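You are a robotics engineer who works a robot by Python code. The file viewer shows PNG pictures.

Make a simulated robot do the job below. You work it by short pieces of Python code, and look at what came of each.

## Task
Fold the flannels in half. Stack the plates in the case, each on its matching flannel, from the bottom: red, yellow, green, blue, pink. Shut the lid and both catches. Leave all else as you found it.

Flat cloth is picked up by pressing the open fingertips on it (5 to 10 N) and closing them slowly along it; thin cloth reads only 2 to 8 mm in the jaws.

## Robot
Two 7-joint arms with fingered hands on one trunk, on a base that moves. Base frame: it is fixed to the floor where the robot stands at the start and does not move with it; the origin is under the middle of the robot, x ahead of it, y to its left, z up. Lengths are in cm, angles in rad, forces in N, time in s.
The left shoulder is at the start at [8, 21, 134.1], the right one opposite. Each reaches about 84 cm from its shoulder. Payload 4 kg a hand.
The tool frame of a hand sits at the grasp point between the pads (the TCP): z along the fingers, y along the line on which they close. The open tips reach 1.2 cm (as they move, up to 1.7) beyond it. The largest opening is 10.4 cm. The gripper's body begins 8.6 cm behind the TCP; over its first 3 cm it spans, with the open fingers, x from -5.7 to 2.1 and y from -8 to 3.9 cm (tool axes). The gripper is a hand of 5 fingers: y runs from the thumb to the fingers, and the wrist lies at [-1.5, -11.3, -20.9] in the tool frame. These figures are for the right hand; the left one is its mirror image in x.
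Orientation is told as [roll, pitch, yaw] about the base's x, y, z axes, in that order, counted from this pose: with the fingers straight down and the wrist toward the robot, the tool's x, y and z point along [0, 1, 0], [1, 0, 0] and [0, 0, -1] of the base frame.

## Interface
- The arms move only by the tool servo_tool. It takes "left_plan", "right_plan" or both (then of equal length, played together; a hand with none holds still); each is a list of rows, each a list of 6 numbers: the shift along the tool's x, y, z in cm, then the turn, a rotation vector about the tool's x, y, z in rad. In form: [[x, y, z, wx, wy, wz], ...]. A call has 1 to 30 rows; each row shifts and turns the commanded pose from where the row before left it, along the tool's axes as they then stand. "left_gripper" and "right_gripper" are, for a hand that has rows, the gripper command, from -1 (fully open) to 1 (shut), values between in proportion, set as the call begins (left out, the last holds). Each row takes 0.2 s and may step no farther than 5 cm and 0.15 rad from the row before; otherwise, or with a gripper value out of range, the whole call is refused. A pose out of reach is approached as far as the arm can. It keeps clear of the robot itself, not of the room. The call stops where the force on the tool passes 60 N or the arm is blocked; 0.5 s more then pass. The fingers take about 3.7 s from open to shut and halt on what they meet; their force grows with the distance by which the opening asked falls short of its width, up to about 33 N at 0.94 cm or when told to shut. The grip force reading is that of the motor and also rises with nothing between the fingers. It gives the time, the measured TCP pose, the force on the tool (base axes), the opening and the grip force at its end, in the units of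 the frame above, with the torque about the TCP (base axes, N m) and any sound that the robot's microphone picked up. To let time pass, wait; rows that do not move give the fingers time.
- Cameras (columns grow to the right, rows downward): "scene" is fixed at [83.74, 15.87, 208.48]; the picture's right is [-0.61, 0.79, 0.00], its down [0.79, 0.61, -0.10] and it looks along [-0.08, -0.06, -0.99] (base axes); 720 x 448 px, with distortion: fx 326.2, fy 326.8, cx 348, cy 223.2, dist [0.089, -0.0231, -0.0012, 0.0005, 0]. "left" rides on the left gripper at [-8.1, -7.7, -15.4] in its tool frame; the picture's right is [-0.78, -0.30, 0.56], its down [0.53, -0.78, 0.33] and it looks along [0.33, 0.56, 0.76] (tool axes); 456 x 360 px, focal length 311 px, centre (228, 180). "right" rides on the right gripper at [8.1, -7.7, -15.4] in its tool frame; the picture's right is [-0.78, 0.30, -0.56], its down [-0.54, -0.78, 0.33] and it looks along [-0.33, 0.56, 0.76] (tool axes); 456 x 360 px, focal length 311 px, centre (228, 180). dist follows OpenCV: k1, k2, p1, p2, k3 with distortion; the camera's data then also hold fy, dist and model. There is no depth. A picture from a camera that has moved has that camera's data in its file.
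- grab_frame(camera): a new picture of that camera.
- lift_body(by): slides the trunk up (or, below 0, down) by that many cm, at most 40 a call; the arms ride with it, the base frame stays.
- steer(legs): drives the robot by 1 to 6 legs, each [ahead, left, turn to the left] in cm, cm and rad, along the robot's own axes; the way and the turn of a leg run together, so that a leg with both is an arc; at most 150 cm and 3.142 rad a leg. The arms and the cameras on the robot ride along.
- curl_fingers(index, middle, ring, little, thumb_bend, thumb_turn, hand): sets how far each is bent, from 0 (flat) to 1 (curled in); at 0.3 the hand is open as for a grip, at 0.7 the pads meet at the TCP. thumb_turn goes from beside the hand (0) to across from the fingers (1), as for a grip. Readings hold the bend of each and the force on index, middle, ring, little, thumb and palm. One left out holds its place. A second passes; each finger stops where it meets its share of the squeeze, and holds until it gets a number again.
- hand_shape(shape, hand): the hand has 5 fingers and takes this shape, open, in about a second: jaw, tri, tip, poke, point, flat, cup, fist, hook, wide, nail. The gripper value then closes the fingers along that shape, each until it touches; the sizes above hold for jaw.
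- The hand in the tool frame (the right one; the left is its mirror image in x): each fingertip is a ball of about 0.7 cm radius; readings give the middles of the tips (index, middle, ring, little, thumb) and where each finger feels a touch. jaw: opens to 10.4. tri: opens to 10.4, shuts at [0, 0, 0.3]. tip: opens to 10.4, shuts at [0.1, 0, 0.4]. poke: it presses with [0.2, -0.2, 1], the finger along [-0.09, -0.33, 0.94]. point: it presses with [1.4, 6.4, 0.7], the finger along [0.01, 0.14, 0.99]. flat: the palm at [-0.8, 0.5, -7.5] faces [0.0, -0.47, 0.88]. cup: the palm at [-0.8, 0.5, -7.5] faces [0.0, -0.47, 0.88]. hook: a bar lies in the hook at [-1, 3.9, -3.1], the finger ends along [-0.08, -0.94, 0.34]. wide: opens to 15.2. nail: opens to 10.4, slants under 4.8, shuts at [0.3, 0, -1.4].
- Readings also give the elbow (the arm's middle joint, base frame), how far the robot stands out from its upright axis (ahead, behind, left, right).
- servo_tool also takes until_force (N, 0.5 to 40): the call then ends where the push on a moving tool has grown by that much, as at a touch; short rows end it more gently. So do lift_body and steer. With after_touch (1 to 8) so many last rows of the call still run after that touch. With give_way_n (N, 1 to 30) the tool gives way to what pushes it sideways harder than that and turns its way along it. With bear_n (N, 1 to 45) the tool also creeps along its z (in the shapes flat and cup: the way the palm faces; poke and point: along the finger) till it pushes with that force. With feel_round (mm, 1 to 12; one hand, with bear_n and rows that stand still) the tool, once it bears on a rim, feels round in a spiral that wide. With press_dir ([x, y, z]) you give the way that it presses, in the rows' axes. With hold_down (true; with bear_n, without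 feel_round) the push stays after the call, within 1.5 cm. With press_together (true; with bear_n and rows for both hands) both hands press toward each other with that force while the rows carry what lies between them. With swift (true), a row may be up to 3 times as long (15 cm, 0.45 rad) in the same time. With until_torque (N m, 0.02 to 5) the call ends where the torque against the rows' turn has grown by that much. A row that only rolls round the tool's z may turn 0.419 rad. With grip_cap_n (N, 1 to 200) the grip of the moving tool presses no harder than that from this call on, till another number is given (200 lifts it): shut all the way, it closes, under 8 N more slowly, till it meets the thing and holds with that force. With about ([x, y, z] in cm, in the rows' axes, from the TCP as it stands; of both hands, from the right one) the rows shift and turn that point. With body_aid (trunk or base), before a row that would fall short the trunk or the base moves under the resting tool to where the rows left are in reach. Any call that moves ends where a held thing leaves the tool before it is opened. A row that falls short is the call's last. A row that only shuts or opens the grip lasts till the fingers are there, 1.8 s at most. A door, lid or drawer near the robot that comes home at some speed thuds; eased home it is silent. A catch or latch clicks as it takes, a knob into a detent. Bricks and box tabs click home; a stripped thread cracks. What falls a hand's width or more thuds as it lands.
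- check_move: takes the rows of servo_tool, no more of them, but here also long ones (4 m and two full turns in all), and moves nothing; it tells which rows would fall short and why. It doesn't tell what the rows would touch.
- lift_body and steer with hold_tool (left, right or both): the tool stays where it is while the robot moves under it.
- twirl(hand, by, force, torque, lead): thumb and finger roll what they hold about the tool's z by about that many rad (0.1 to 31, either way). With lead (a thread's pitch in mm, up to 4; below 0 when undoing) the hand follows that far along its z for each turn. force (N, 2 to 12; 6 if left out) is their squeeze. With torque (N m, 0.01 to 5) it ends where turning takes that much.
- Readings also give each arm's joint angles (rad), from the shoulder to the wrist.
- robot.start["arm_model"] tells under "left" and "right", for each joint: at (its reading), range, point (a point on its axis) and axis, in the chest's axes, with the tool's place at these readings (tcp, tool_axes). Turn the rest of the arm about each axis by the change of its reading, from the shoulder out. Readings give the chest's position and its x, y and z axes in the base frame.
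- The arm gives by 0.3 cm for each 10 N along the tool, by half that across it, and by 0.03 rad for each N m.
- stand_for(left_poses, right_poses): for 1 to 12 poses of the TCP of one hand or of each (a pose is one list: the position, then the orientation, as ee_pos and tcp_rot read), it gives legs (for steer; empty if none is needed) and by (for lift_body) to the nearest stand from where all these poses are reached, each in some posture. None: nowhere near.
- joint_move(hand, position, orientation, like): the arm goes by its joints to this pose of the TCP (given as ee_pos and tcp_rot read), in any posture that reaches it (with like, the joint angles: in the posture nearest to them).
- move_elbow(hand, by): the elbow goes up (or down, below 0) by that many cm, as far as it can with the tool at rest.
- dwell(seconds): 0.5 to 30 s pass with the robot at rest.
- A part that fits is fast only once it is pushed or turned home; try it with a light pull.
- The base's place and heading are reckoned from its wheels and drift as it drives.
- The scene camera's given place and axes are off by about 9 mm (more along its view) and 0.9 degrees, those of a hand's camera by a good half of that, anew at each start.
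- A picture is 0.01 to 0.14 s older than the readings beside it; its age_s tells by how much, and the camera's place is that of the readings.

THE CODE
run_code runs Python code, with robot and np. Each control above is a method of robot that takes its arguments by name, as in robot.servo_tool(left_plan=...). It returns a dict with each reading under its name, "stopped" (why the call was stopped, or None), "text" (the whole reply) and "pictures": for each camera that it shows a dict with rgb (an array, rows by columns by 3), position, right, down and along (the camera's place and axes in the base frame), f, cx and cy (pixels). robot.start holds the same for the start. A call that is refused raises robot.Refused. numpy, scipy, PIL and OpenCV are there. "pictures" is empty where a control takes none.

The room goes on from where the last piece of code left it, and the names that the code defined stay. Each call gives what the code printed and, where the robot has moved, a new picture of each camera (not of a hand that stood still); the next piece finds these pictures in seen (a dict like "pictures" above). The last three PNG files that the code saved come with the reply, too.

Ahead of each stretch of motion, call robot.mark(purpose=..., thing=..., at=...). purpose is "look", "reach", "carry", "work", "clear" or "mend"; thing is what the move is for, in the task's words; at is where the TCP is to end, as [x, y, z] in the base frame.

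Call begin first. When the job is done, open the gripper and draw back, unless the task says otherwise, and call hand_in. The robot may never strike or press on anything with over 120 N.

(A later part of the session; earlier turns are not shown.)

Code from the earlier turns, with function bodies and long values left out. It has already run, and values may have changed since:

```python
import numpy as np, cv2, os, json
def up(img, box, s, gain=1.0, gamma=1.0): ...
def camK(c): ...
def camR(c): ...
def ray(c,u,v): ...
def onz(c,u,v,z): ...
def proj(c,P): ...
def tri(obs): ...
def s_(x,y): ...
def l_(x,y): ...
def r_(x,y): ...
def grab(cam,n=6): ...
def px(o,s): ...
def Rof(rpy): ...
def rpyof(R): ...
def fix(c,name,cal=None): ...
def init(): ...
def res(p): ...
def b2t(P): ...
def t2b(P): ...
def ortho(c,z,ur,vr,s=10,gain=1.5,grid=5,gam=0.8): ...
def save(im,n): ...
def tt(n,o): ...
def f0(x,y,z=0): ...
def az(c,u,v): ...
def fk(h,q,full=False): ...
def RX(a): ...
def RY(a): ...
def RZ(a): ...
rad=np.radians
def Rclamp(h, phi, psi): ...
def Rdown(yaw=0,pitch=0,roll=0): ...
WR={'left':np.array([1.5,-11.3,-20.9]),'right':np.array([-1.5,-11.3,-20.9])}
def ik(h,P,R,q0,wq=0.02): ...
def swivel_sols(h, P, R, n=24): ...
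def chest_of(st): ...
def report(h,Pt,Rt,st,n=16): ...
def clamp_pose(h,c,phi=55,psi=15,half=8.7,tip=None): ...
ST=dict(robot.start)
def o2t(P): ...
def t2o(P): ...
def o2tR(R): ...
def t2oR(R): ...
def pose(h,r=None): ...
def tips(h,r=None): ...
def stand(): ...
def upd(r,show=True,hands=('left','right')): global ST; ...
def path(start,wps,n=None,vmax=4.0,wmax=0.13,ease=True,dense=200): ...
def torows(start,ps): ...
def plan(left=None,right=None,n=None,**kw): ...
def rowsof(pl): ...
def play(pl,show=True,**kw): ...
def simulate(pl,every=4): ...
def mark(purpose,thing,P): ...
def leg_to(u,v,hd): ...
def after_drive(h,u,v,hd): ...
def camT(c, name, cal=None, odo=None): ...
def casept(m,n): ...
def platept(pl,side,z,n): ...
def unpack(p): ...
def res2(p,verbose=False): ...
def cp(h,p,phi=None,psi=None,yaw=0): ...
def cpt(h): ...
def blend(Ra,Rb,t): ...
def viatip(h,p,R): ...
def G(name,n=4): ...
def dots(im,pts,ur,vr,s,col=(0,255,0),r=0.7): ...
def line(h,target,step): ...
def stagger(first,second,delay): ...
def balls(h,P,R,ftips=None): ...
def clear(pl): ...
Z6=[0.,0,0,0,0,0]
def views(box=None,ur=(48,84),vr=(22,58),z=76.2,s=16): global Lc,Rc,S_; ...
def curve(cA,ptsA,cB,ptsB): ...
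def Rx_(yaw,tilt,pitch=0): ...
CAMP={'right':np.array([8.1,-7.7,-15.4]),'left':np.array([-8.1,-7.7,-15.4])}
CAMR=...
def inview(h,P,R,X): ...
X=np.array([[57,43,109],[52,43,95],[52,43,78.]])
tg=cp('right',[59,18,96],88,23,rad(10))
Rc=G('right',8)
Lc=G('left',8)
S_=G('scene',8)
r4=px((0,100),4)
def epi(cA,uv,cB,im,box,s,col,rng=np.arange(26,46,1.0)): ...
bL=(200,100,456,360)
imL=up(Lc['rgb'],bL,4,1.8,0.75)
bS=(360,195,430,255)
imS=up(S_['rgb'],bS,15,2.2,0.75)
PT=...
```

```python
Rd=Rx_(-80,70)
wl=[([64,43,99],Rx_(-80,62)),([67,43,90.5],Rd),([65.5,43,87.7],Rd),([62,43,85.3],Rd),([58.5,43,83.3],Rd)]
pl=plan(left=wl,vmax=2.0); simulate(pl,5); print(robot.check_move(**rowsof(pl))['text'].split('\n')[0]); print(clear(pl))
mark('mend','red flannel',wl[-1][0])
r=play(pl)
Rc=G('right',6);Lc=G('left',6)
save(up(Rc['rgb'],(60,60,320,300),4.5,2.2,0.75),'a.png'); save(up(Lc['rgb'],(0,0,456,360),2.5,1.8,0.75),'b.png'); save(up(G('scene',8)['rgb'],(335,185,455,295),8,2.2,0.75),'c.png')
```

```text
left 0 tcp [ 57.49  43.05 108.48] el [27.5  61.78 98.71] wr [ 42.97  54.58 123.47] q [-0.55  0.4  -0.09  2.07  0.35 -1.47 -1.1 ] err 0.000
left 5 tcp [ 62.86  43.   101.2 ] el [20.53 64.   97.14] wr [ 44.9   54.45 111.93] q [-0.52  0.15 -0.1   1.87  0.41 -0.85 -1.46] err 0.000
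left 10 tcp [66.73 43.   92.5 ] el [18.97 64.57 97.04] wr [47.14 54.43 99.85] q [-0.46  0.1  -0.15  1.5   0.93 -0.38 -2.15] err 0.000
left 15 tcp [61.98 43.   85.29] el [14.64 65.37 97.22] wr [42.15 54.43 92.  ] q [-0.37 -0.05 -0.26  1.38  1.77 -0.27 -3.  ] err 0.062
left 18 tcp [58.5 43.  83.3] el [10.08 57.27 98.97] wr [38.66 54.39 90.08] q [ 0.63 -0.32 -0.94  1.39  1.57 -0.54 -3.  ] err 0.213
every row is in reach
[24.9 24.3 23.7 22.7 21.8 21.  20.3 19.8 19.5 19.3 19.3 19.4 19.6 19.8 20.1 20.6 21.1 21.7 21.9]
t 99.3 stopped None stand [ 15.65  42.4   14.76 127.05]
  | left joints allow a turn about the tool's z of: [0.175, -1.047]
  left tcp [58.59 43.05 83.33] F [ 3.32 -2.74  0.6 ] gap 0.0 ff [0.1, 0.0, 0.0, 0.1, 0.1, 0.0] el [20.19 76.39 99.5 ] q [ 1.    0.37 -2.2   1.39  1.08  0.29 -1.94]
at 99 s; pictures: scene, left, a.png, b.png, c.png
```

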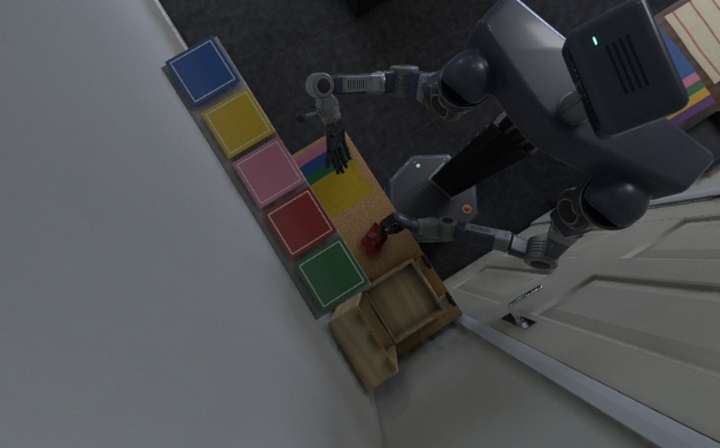

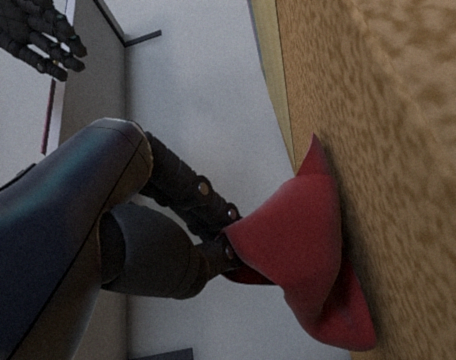

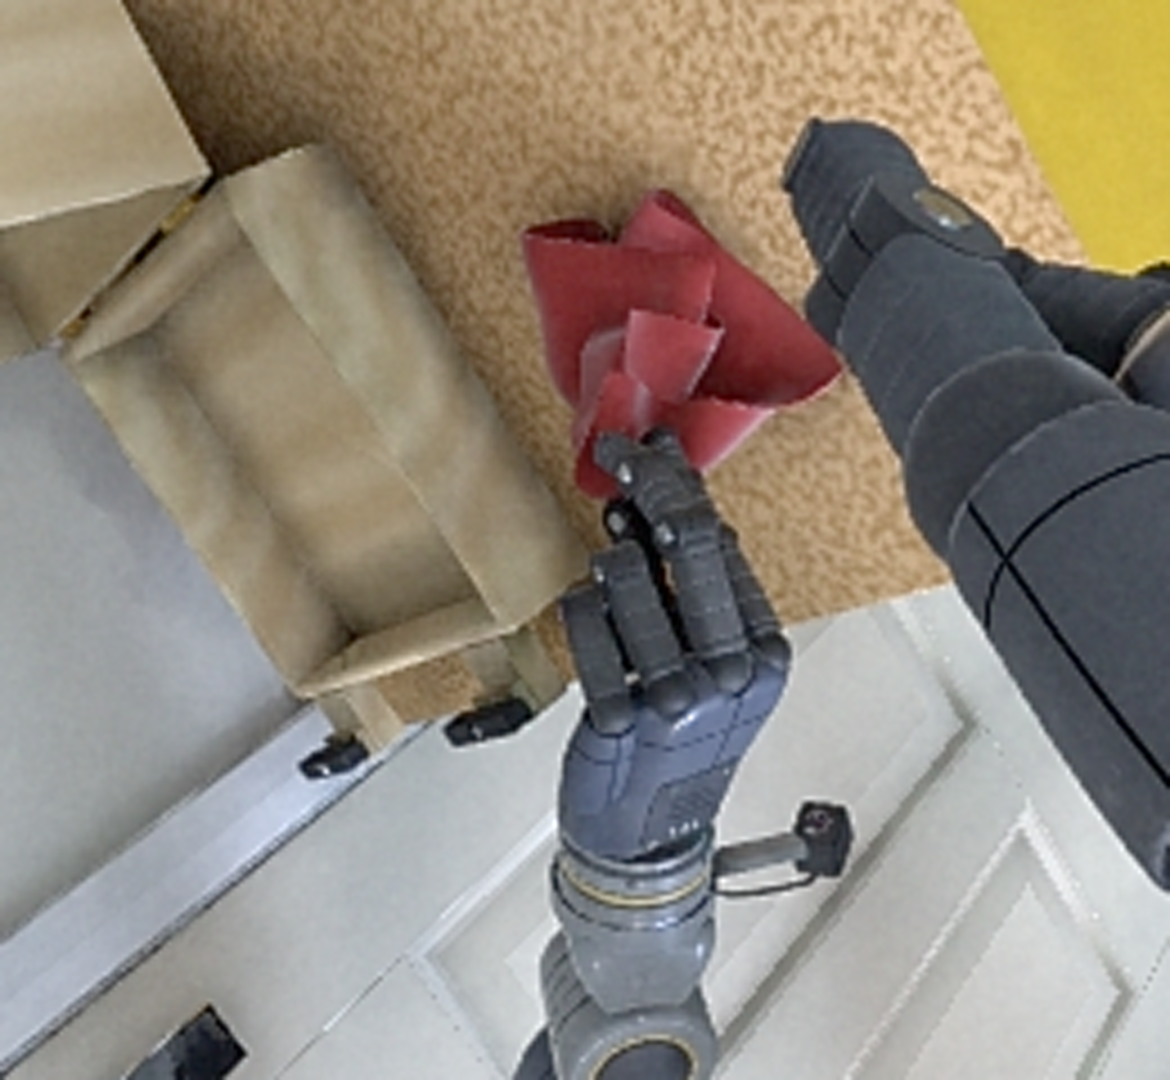

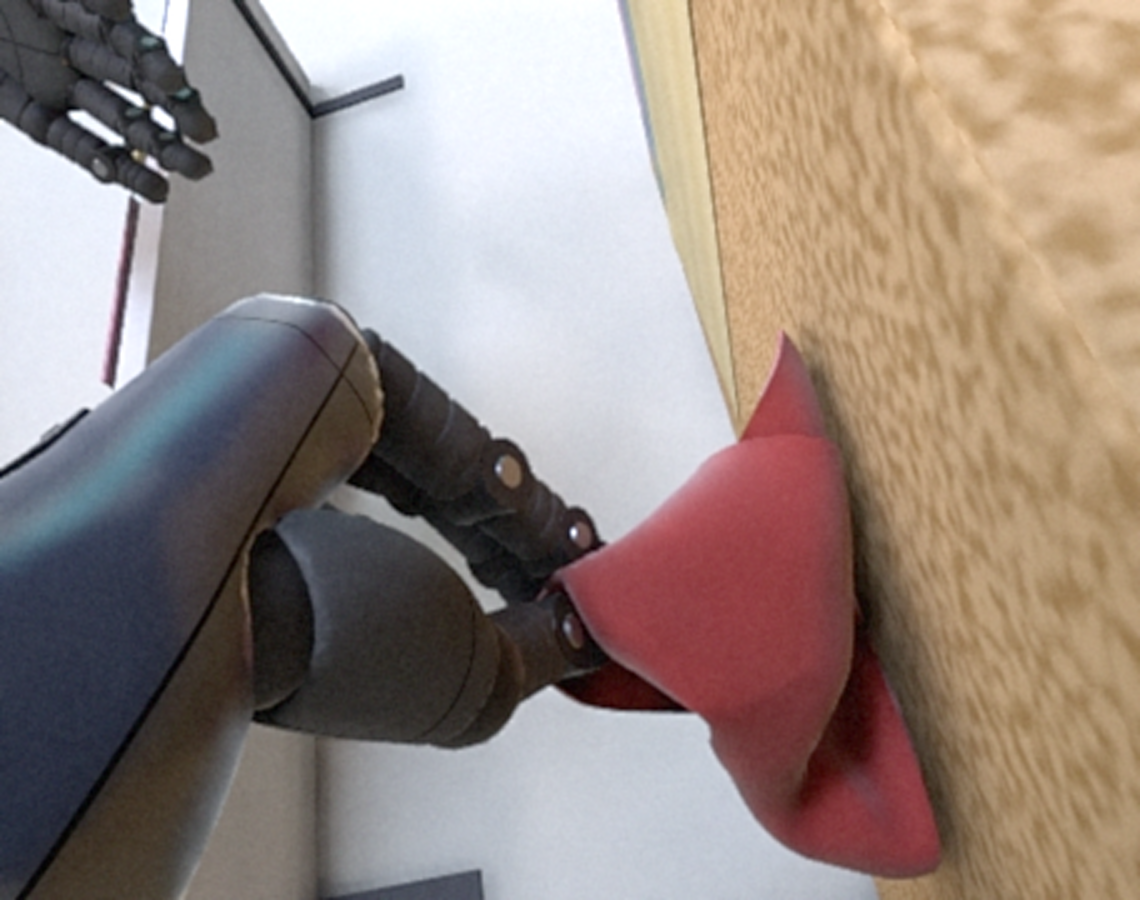

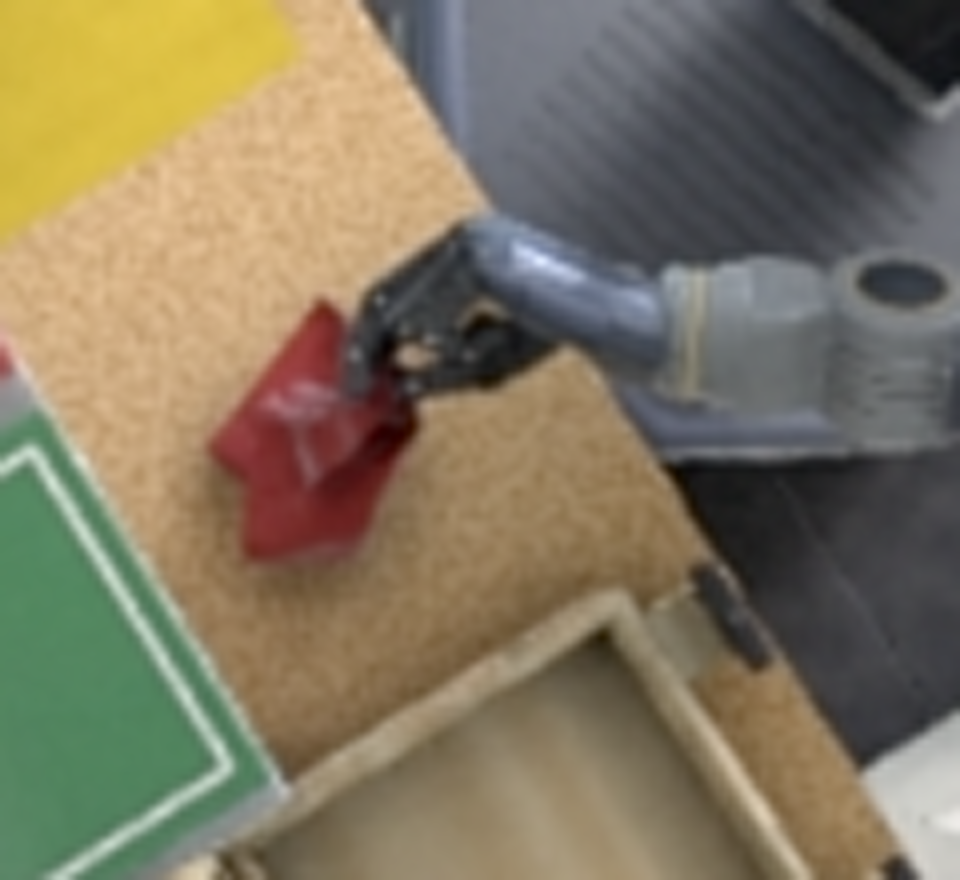

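```python
P,R=pose('left')
r=upd(robot.servo_tool(left_plan=[Z6]*5,left_gripper=-0.3),hands=('left',))
wl=[([56,43,87],Rx_(-78,62)),([55,44,93],Rx_(-55,35)),([56,45,94],Rx_(-25,15))]
pl=plan(left=wl,vmax=3.0); simulate(pl,3); print(robot.check_move(**rowsof(pl))['text'].split('\n')[0])
Rc=G('right',6);Lc=G('left',6)
save(up(Rc['rgb'],(60,60,320,300),4.5,2.2,0.75),'a.png'); save(up(Lc['rgb'],(0,0,456,360),2.5,1.8,0.75),'b.png'); save(up(G('scene',8)['rgb'],(335,185,455,295),8,2.2,0.75),'c.png')
```

```text
t 101.2 stopped None stand [ 15.65  42.4   14.76 127.06]
  | left joints allow a turn about the tool's z of: [0.175, -1.047]
  left tcp [58.61 43.06 83.34] F [ 3.16 -2.59  0.4 ] gap 6.76 ff [0.0, 0.0, 0.0, 0.1, 0.0, 0.1] el [20.22 76.3  99.5 ] q [ 1.    0.37 -2.2   1.39  1.08  0.29 -1.94]
left 0 tcp [58.02 43.04 84.09] el [18.78 75.83 99.24] wr [38.32 54.47 91.15] q [ 1.1   0.34 -2.24  1.44  1.13  0.21 -2.01] err 0.000
left 3 tcp [55.52 43.13 89.21] el [13.87 73.09 98.55] wr [37.05 53.98 99.69] q [ 1.64  0.26 -2.57  1.76 -0.03 -0.3  -0.78] err 0.001
left 6 tcp [55.02 43.83 92.6 ] el [14.27 70.38 97.81] wr [ 38.13  54.02 106.  ] q [ 1.7   0.18 -2.52  1.92  0.1  -0.65 -0.64] err 0.000
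left 9 tcp [55.17 44.42 93.62] el [15.51 66.98 97.21] wr [ 39.12  52.72 109.17] q [ 1.75  0.05 -2.54  1.96 -0.04 -0.89 -0.3 ] err 0.000
left 12 tcp [55.87 44.93 93.99] el [17.34 63.11 97.04] wr [ 40.93  51.29 111.46] q [ 1.78 -0.09 -2.53  1.93 -0.16 -1.11 -0.05] err 0.000
left 13 tcp [56. 45. 94.] el [17.61 62.57 97.07] wr [ 41.26  51.15 111.71] q [ 1.78 -0.11 -2.52  1.93 -0.17 -1.13 -0.02] err 0.000
every row is in reach
at 101 s; pictures: scene, left, a.png, b.png, c.png
```

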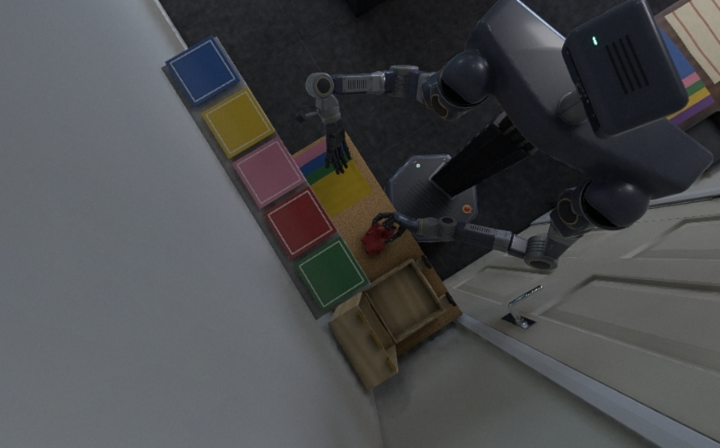

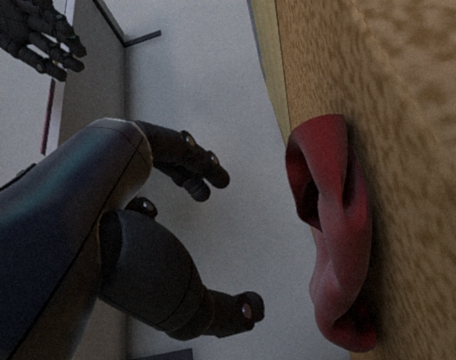

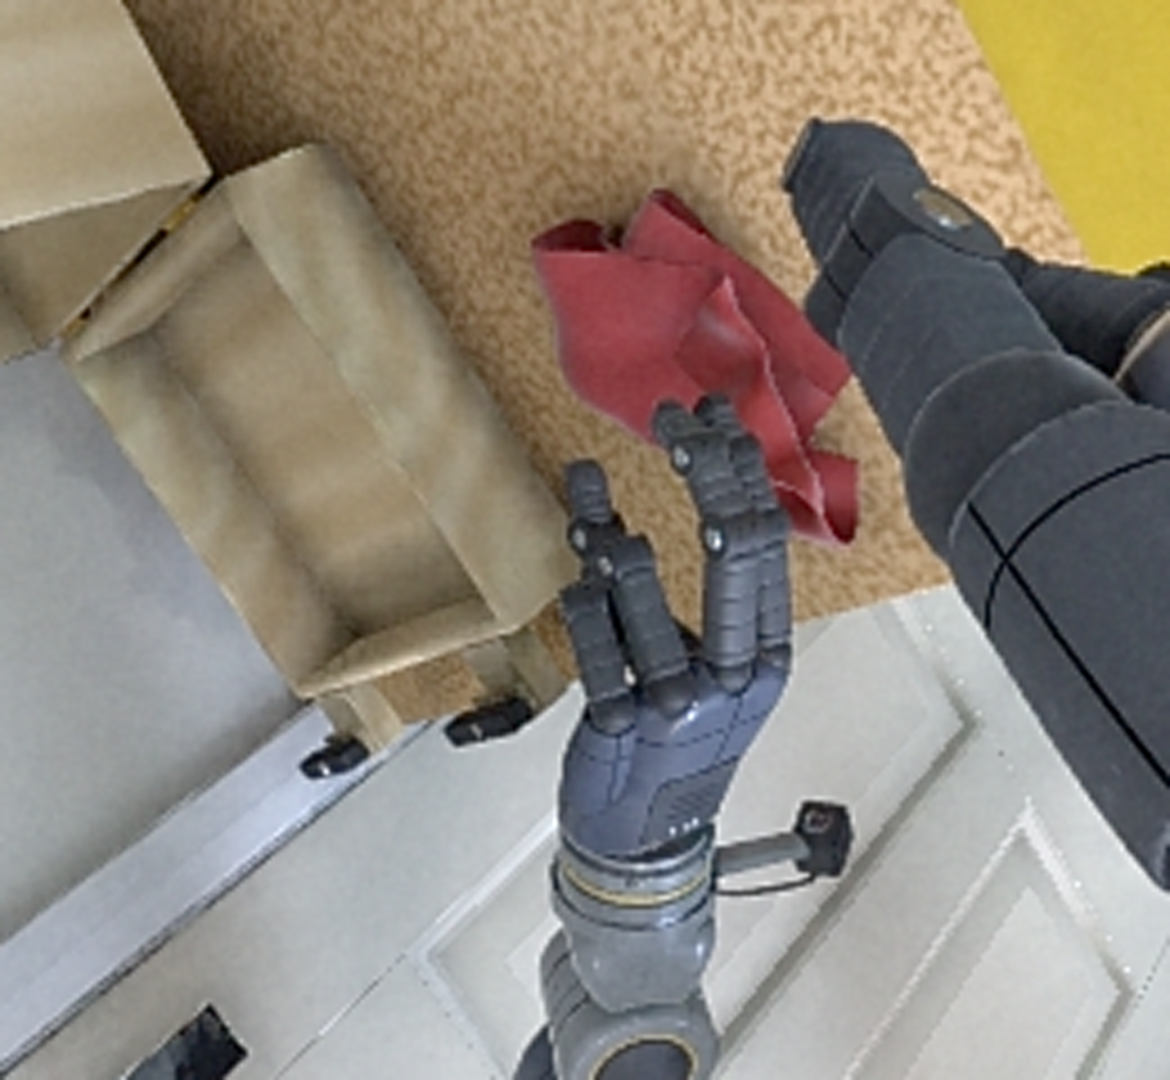

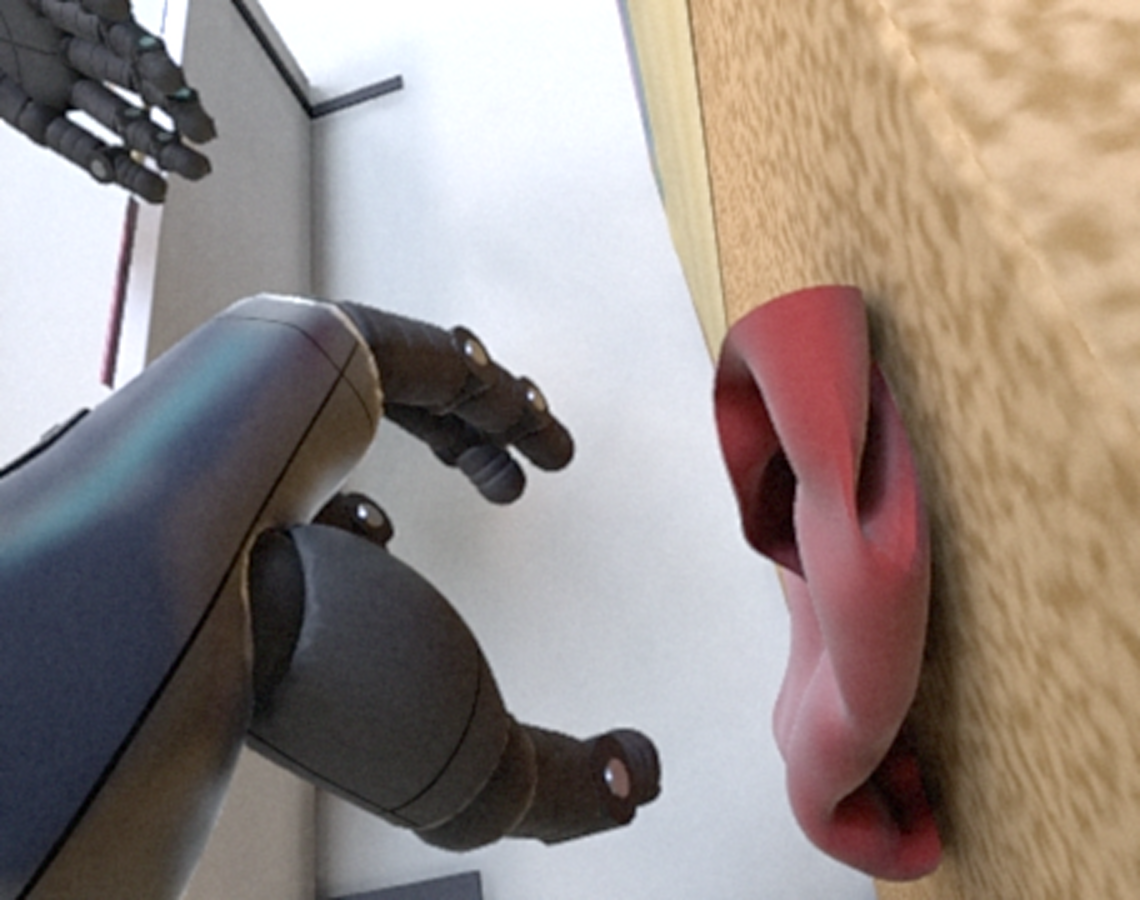

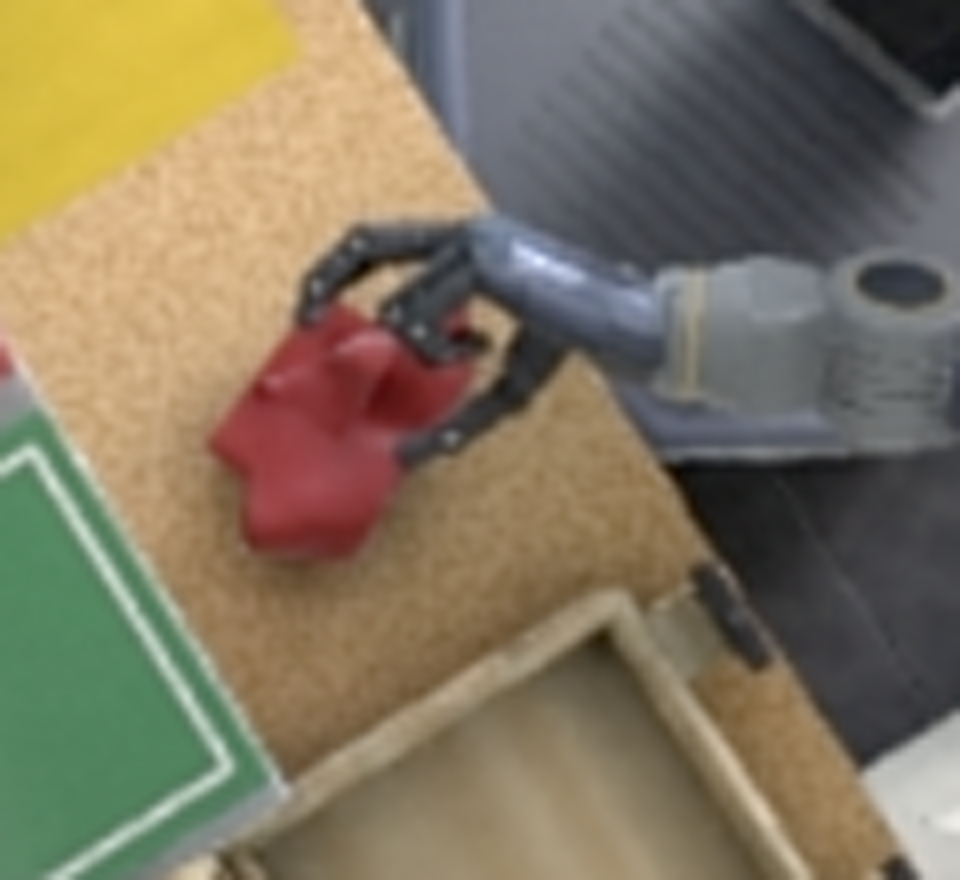

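```python
wl=[([60,43,88],Rx_(-78,58)),([64,43,92],Rx_(-55,28)),([64,43,91],Rx_(-15,3))]
pl=plan(left=wl,vmax=3.0); simulate(pl,2); print(robot.check_move(**rowsof(pl))['text'].split('\n')[0]); print(clear(pl))
```

```text
left 0 tcp [58.85 43.05 84.28] el [18.9  75.32 99.05] wr [39.22 54.47 91.54] q [ 1.07  0.33 -2.17  1.43  1.12  0.17 -2.01] err 0.001
left 2 tcp [60.13 43.   88.22] el [14.92 67.35 97.29] wr [41.98 54.32 98.74] q [ 1.85  0.08 -2.56  1.62  0.64 -0.38 -1.68] err 0.000
left 4 tcp [61.99 43.   90.38] el [17.12 63.47 97.03] wr [ 44.85  53.58 103.14] q [ 1.87 -0.07 -2.48  1.66  0.42 -0.63 -1.34] err 0.001
left 6 tcp [63.61 43.   91.73] el [19.8  58.83 97.61] wr [ 47.95  53.19 106.54] q [ 1.87 -0.24 -2.36  1.64  0.31 -0.85 -1.17] err 0.001
left 8 tcp [64. 43. 92.] el [21.35 55.81 98.49] wr [ 49.53  52.44 108.43] q [ 1.85 -0.36 -2.29  1.61  0.17 -0.97 -0.95] err 0.000
left 10 tcp [64.   43.   91.94] el [21.87 53.63 99.32] wr [ 49.94  50.53 109.66] q [ 1.79 -0.43 -2.24  1.6  -0.05 -1.02 -0.67] err 0.000
left 12 tcp [64.   43.   91.67] el [ 22.66  51.17 100.54] wr [ 50.87  48.83 110.7 ] q [ 1.77 -0.53 -2.2   1.55 -0.24 -1.08 -0.42] err 0.000
left 14 tcp [64.   43.   91.15] el [ 23.56  49.15 101.84] wr [ 52.07  47.59 111.27] q [ 1.76 -0.61 -2.16  1.5  -0.39 -1.13 -0.23] err 0.000
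left 15 tcp [64. 43. 91.] el [ 23.76  48.78 102.11] wr [ 52.34  47.38 111.34] q [ 1.77 -0.63 -2.16  1.48 -0.41 -1.14 -0.19] err 0.000
every row is in reach
[21.5 20.6 20.  19.7 19.6 19.6 19.7 19.8 20.  20.3 20.7 20.9 21.2 20.5 19.8 19.5]
at 101 s; pictures: scene
```

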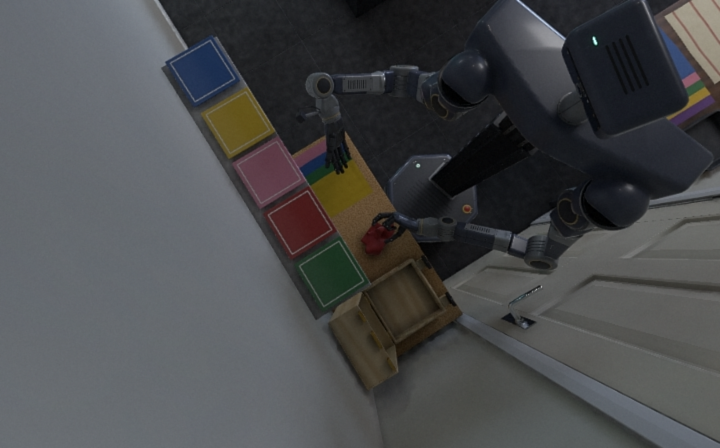

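```python
def jtarget(h,P,R,like):
    C=o2tR(np.array(ST['chest axes']).T); c=o2t(ST['chest position'])
    return ik(h,C.T@(np.array(P,float)-c),C.T@R,np.array(like,float))
def jsim(h,q1,n=8,q0=None):
    C=o2tR(np.array(ST['chest axes']).T); c=o2t(ST['chest position']); q0=np.array(ST[h+'_joint angles']) if q0 is None else q0
    for t in np.linspace(0,1,n+1):
        P,R,pts,_=fk(h,q0+(q1-q0)*t,True); P=C@P+c; R=C@R; pts=pts@C.T+c
        print('%.2f'%t,'tcp',P,'cam',P+R@CAMP[h],'el',pts[3],'wr',pts[5],'lowtip %.1f'%min((P+np.array(ST[h+'_fingertips'])@R.T)[:,2]))
def jmove(h,P,R,like):
    return upd(robot.joint_move(hand=h,position=[float(x) for x in t2o(P)],orientation=[float(x) for x in rpyof(t2oR(R))],like=[float(x) for x in like]),hands=(h,))
tg=([60,45,90],Rdown(-10,3))
q1,e=jtarget('left',*tg,[-0.85,0.4,0.15,1.5,-0.35,-1.25,0.3]); print(q1,e); jsim('left',q1)
```

```text
[-0.87  0.29  0.16  1.64 -0.23 -1.26  0.27] 8.543520835167243e-05
0.00 tcp [58.3  43.07 83.47] cam [40.69 49.29 79.82] el [20.03 76.31 99.51] wr [38.42 54.52 89.99] lowtip 82.7
0.12 tcp [60.23 39.52 86.49] cam [42.94 46.95 83.67] el [22.09 75.01 99.22] wr [42.01 53.23 93.44] lowtip 85.3
0.25 tcp [61.58 36.99 88.96] cam [44.32 44.9  87.67] el [23.78 73.26 98.92] wr [44.73 51.77 97.07] lowtip 87.5
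0.38 tcp [62.6  35.64 90.83] cam [45.11 43.08 91.67] el [25.   71.18 98.63] wr [ 46.63  50.4  100.61] lowtip 89.2
0.50 tcp [63.33 35.51 92.07] cam [45.58 41.41 95.52] el [25.69 68.9  98.37] wr [ 47.81  49.28 103.82] lowtip 90.3
0.62 tcp [63.65 36.51 92.62] cam [46.05 39.89 99.04] el [25.84 66.54 98.15] wr [ 48.42  48.53 106.49] lowtip 90.9
0.75 tcp [63.33 38.54 92.42] cam [ 46.88  38.67 101.98] el [25.46 64.25 97.97] wr [ 48.59  48.18 108.5 ] lowtip 90.9
0.88 tcp [62.17 41.42 91.5 ] cam [ 48.28  38.06 104.06] el [24.59 62.15 97.86] wr [ 48.44  48.22 109.76] lowtip 90.4
1.00 tcp [60. 45. 90.] cam [ 50.22  38.5  104.98] el [23.31 60.34 97.79] wr [ 48.02  48.63 110.29] lowtip 89.5
at 101 s; pictures: none, as the robot has not moved
```

```python
mark('mend','red flannel',tg[0])
r=jmove('left',*tg,q1)
Rc=G('right',8);Lc=G('left',8);S_=G('scene',8)
save(up(Rc['rgb'],(160,85,280,200),9,2.2,0.75),'a.png'); save(up(Lc['rgb'],(220,130,456,360),5,1.8,0.75),'b.png'); save(ortho(S_,77,(48,76),(30,58),30,2.2,grid=2),'c.png')
```

```text
t 105.5 stopped None stand [ 15.65  42.4   14.76 127.07]
  left tcp [59.95 45.01 90.04] F [ 0.15 -2.5  -0.1 ] gap 6.76 ff [0.0, 0.0, 0.1, 0.1, 0.1, 0.0] el [23.33 60.71 97.7 ] q [-0.85  0.28  0.12  1.66 -0.23 -1.27  0.28]
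at 106 s; pictures: scene, left, a.png, b.png, c.png
```

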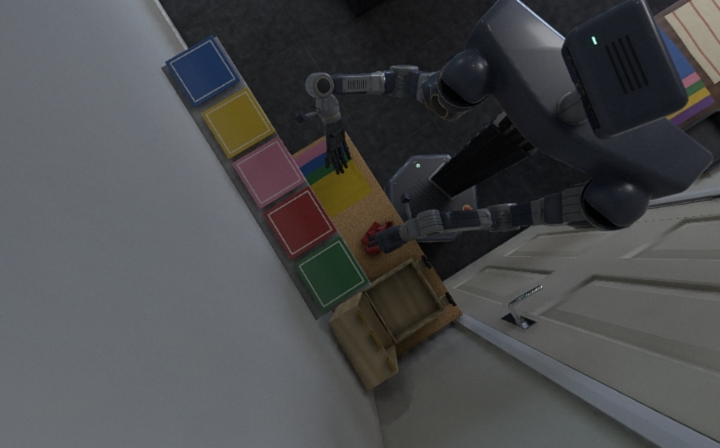

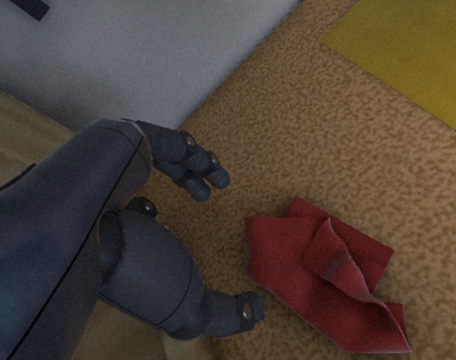

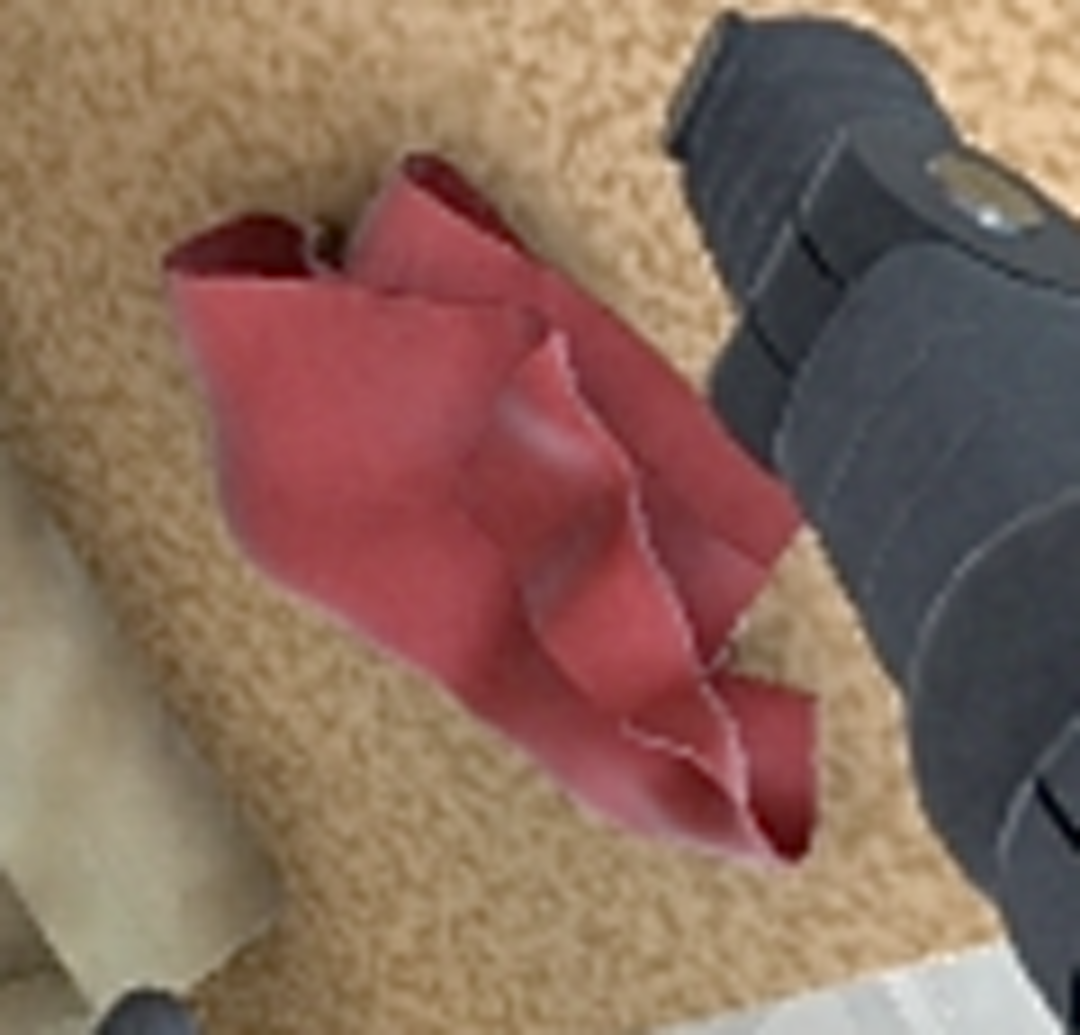

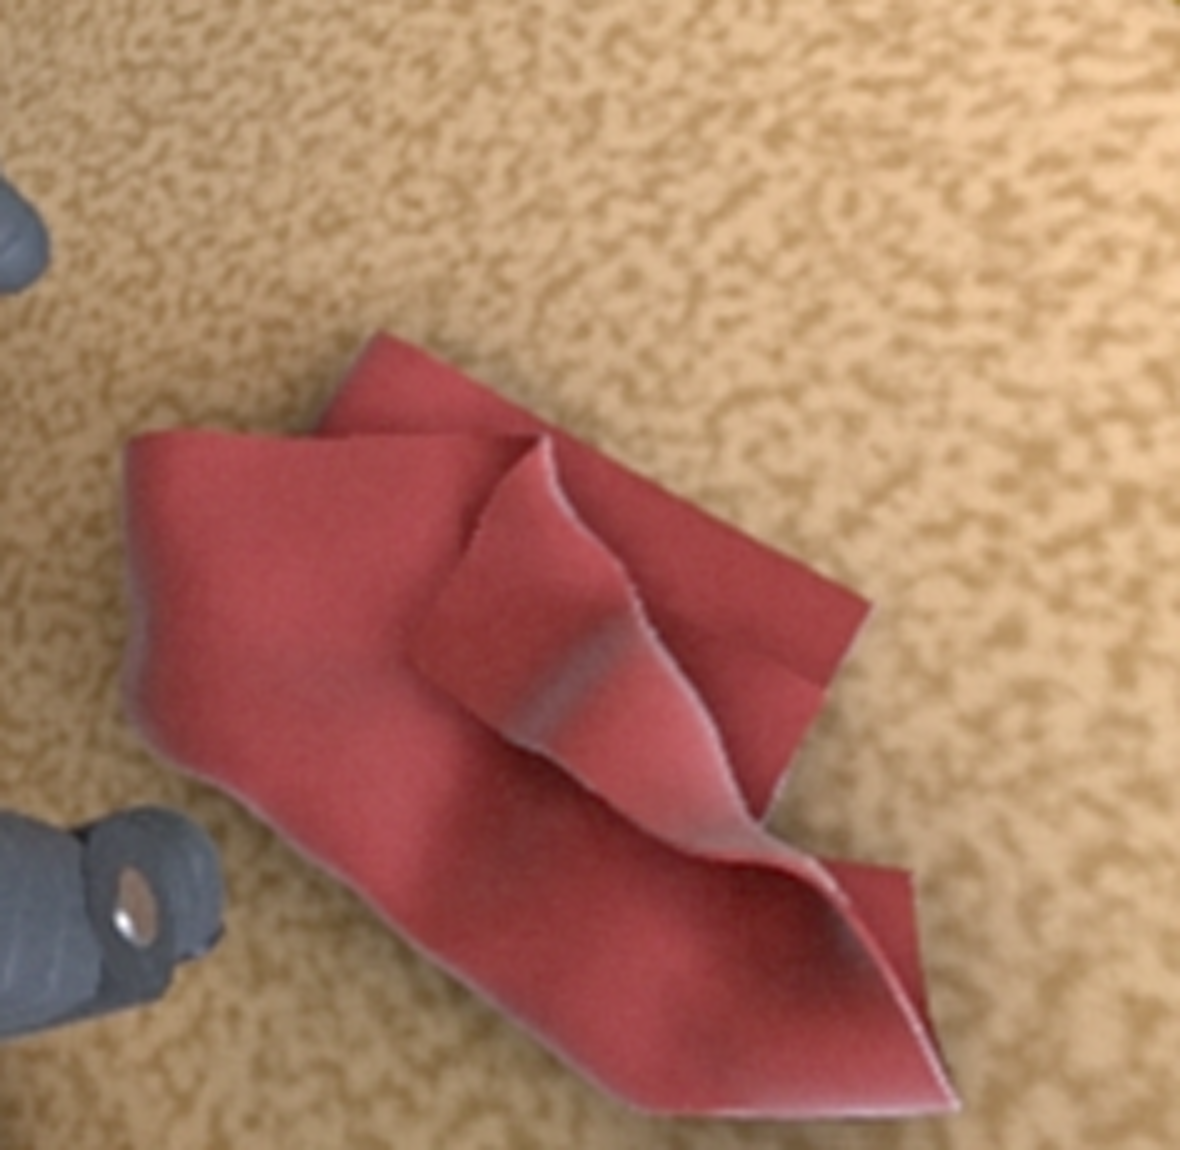

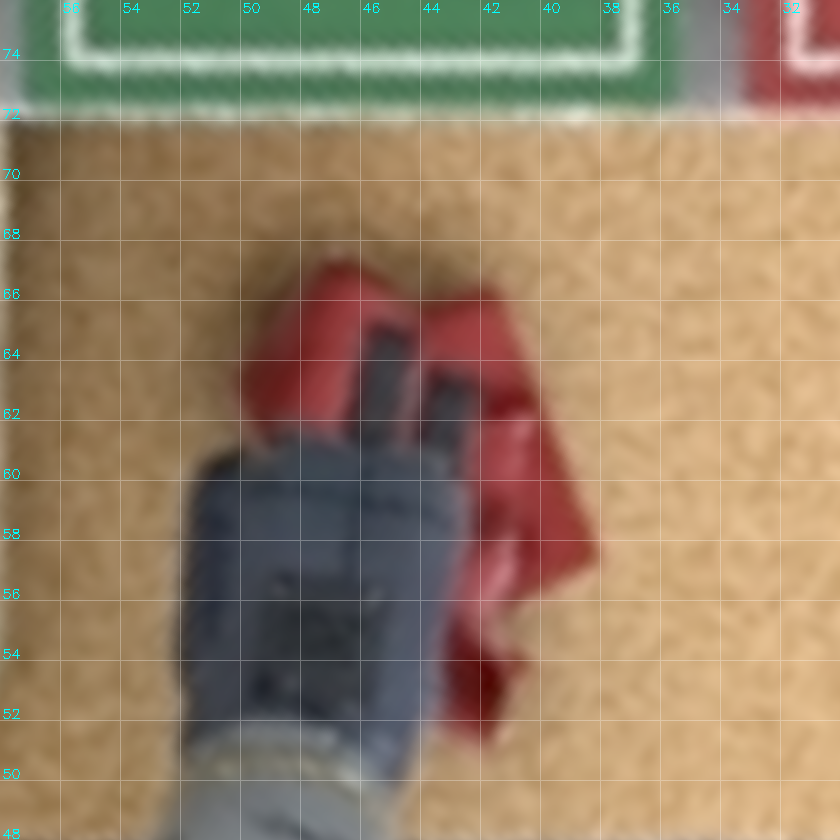

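```python
l5=px((220,130),5); r9=px((160,85),9)
for n,a,b in [('flap corner',(545,437),(555,335)),('loop',(958,1105),(795,862)),('upR',(912,872),(815,700)),('lowR',(873,602),(805,520)),('foldR',(383,330),(410,155)),('foldL',(130,435),(168,270)),('flap base',(410,650),(460,490))]:
    P,e=tri([(Lc,*l5(*a)),(Rc,*r9(*b))]); print(n,b2t(P),e)
print('edge A')
C=curve(Lc,[l5(*x) for x in[(545,437),(560,490),(620,570),(650,635),(700,705),(730,780),(760,828),(810,862),(850,905),(900,990),(958,1105)]],Rc,[r9(*x) for x in[(555,335),(575,385),(630,475),(645,545),(685,630),(705,690),(735,725),(742,800),(770,845),(795,862)]])
print(np.r_[0,np.cumsum(np.linalg.norm(np.diff(C,axis=0),axis=1))])
print('top edge')
C=curve(Lc,[l5(*x) for x in[(140,433),(230,437),(320,435),(420,435),(530,433)]],Rc,[r9(*x) for x in[(168,275),(340,282),(440,298),(535,310)]])
Lc=G('left',24); Rc=G('right',24)
def enh(c,box,s):
    x0,y0,x1,y1=box; g=c['rgb'][y0:y1,x0:x1].astype(np.float32); g=cv2.resize(g,None,fx=s,fy=s,interpolation=cv2.INTER_CUBIC)
    b=cv2.GaussianBlur(g,(0,0),s*5); o=(g-b)*4.5+b*1.8
    return np.clip(o,0,255).astype(np.uint8)
save(enh(Lc,(285,200,425,360),7),'a.png'); save(enh(Rc,(195,110,260,190),14),'b.png')
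```

```text
flap corner [62.35 40.62 77.21] [array([-0.6, -0.2]), array([0.3, 0.1])]
loop [51.   42.09 77.27] [array([-2.3, -1.5]), array([0.6, 0.5])]
upR [53.7  40.61 76.04] [array([-1.3, -0.7]), array([0.4, 0.3])]
lowR [57.08 38.3  76.35] [array([-1.3, -0.6]), array([0.5, 0.3])]
foldR [66.52 41.83 76.82] [array([-0.8, -0.3]), array([0.5, 0.2])]
foldL [67.15 46.96 78.96] [array([-0.5, -0.2]), array([0.3, 0.1])]
flap base [60.67 44.94 77.25] [array([0.1, 0. ]), array([-0., -0.])]
edge A
[62.25 40.59 77.33] [array([-0., -0.]), array([0., 0.])]
[61.4  41.   77.06] [array([-0., -0.]), array([0., 0.])]
[59.63 41.07 76.95] [array([0.1, 0.1]), array([-0.1, -0. ])]
[58.44 41.36 77.07] [array([-0.1, -0.1]), array([0.1, 0. ])]
[57.   41.39 77.36] [array([0., 0.]), array([-0., -0.])]
[55.89 41.78 77.15] [array([-0., -0.]), array([0., 0.])]
[55.06 41.85 77.32] [array([-0.1, -0.1]), array([0., 0.])]
[54.27 41.55 77.43] [array([0., 0.]), array([-0., -0.])]
[53.43 41.4  78.18] [array([-0., -0.]), array([0., 0.])]
[52.27 41.58 78.24] [array([-0.2, -0.1]), array([0.1, 0. ])]
[51.   42.09 77.27] [array([-2.3, -1.5]), array([0.6, 0.5])]
[ 0.    0.98  2.76  3.99  5.46  6.66  7.5   8.35  9.49 10.68 12.36]
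top edge
[66.93 46.69 78.96] [array([0.3, 0.1]), array([-0.2, -0. ])]
[65.97 45.35 78.2 ] [array([0.2, 0.1]), array([-0.1, -0. ])]
[65.02 43.94 77.68] [array([-0., -0.]), array([0., 0.])]
[63.89 42.41 77.24] [array([0., 0.]), array([-0., -0.])]
[62.83 40.87 76.96] [array([-1.9, -0.8]), array([1. , 0.4])]
at 106 s; pictures: a.png, b.png
```

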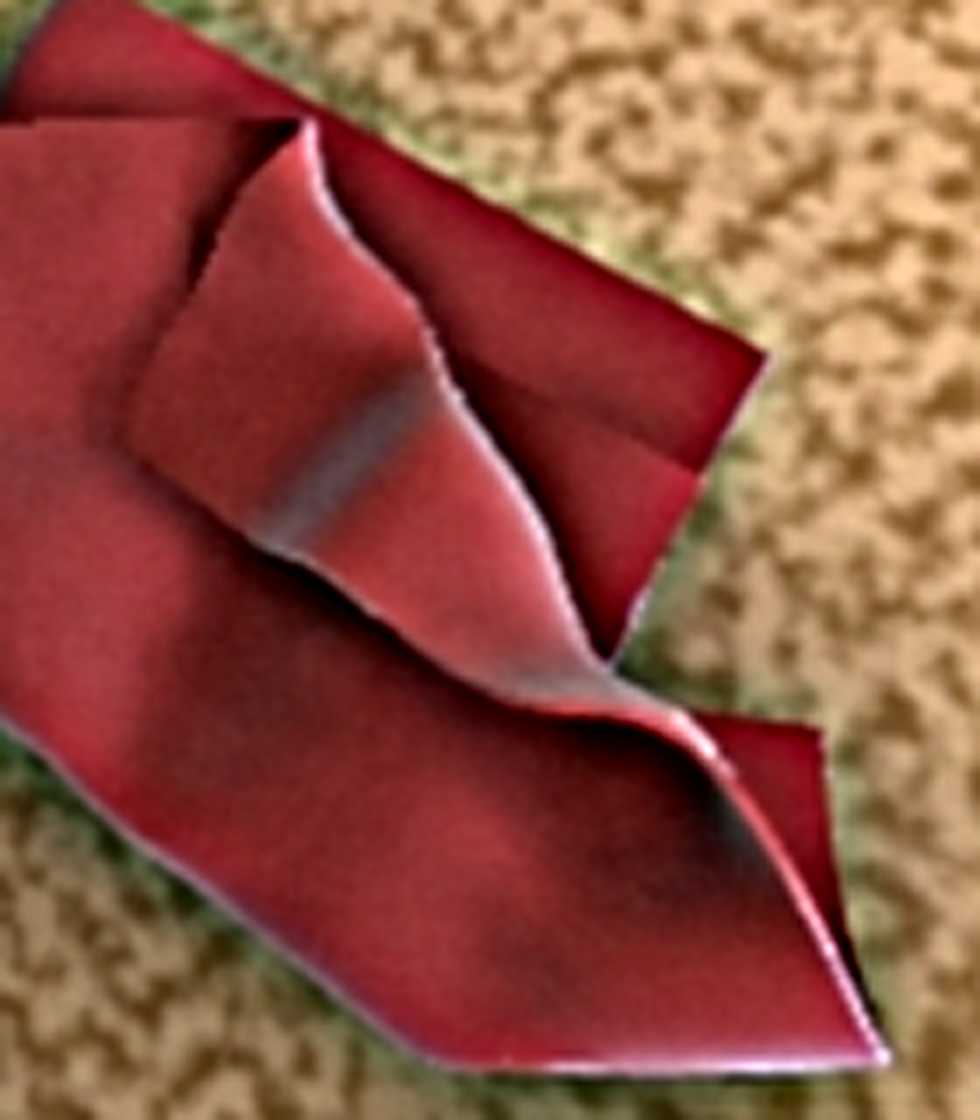

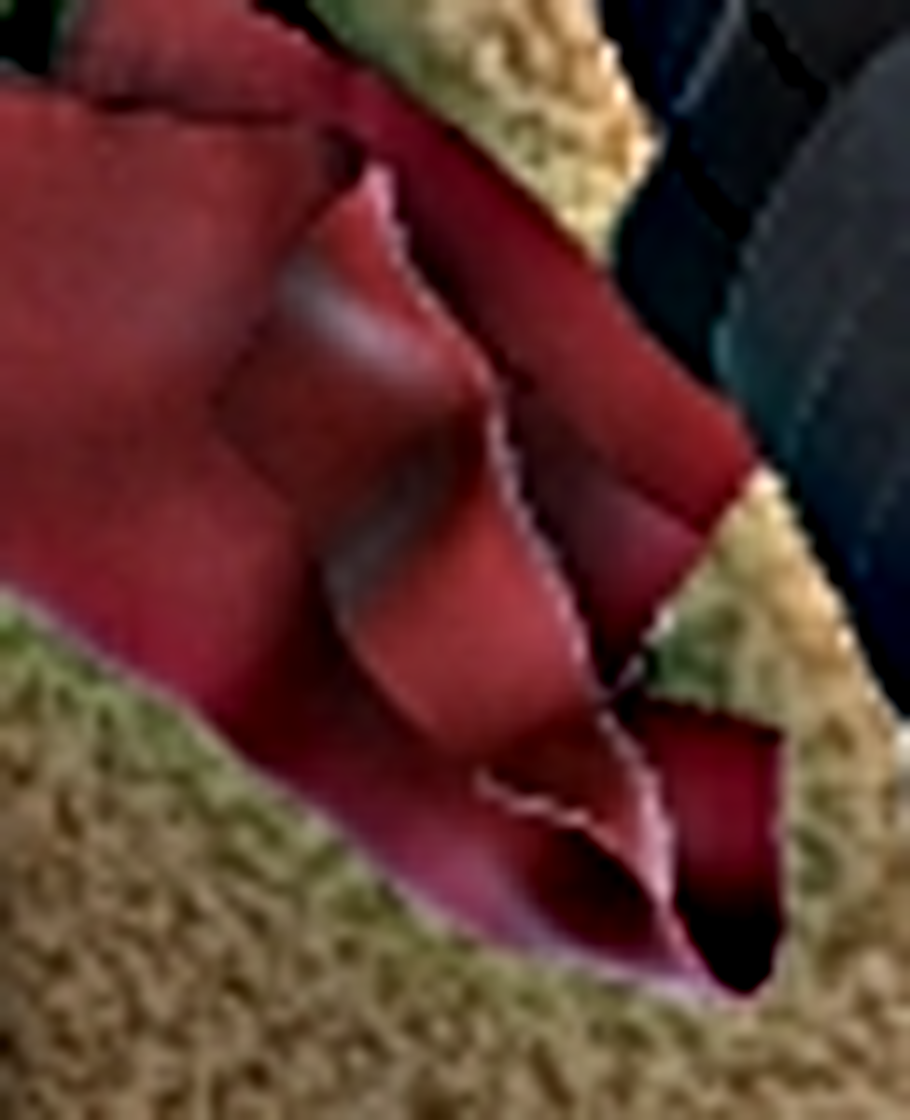

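```python
Rd=Rdown(-5,0)
mark('mend','red flannel',[58.6,42.5,77.6])
r=play(plan(left=[([58.7,42.6,83],Rd),([58.6,42.5,78.9],Rd)],vmax=2.5),left_gripper=0.3,show=False)
r=play({'left':line('left',([58.6,42.5,77.0],Rd),0.3)},until_force=5); print(tips('left'))
Rc=G('right',6);Lc=G('left',6)
save(up(Rc['rgb'],(160,85,280,200),9,2.2,0.75),'a.png'); save(up(Lc['rgb'],(130,100,400,360),4,1.8,0.75),'b.png')
```

```text
t 109.5 stopped stopped in row 7 (left hand): the force on the tool changed by as much as was asked; the commanded pose now lies on the row's line, as far along as the tool got stand [ 15.65  42.4   14.76 127.07]
  | left joints allow a turn about the tool's z of: [2.269, -1.745]
  | stopped in row 7 (left hand): the force on the tool changed by as much as was asked; the commanded pose now lies on the row's line, as far along as the tool got
  left tcp [58.65 42.48 77.68] F [ 0.78 -3.97  0.3 ] gap 3.63 ff [0.0, 0.1, 0.1, 0.1, 0.0, 0.0] el [22.01 61.39 97.4 ] q [-0.91  0.23  0.07  1.31 -0.36 -0.98  0.6 ]
[[61.07 41.43 77.3 ]
 [61.17 43.16 77.36]
 [58.11 44.97 83.19]
 [58.13 46.25 83.92]
 [56.07 42.75 77.38]]
at 109 s; pictures: scene, left, a.png, b.png
```

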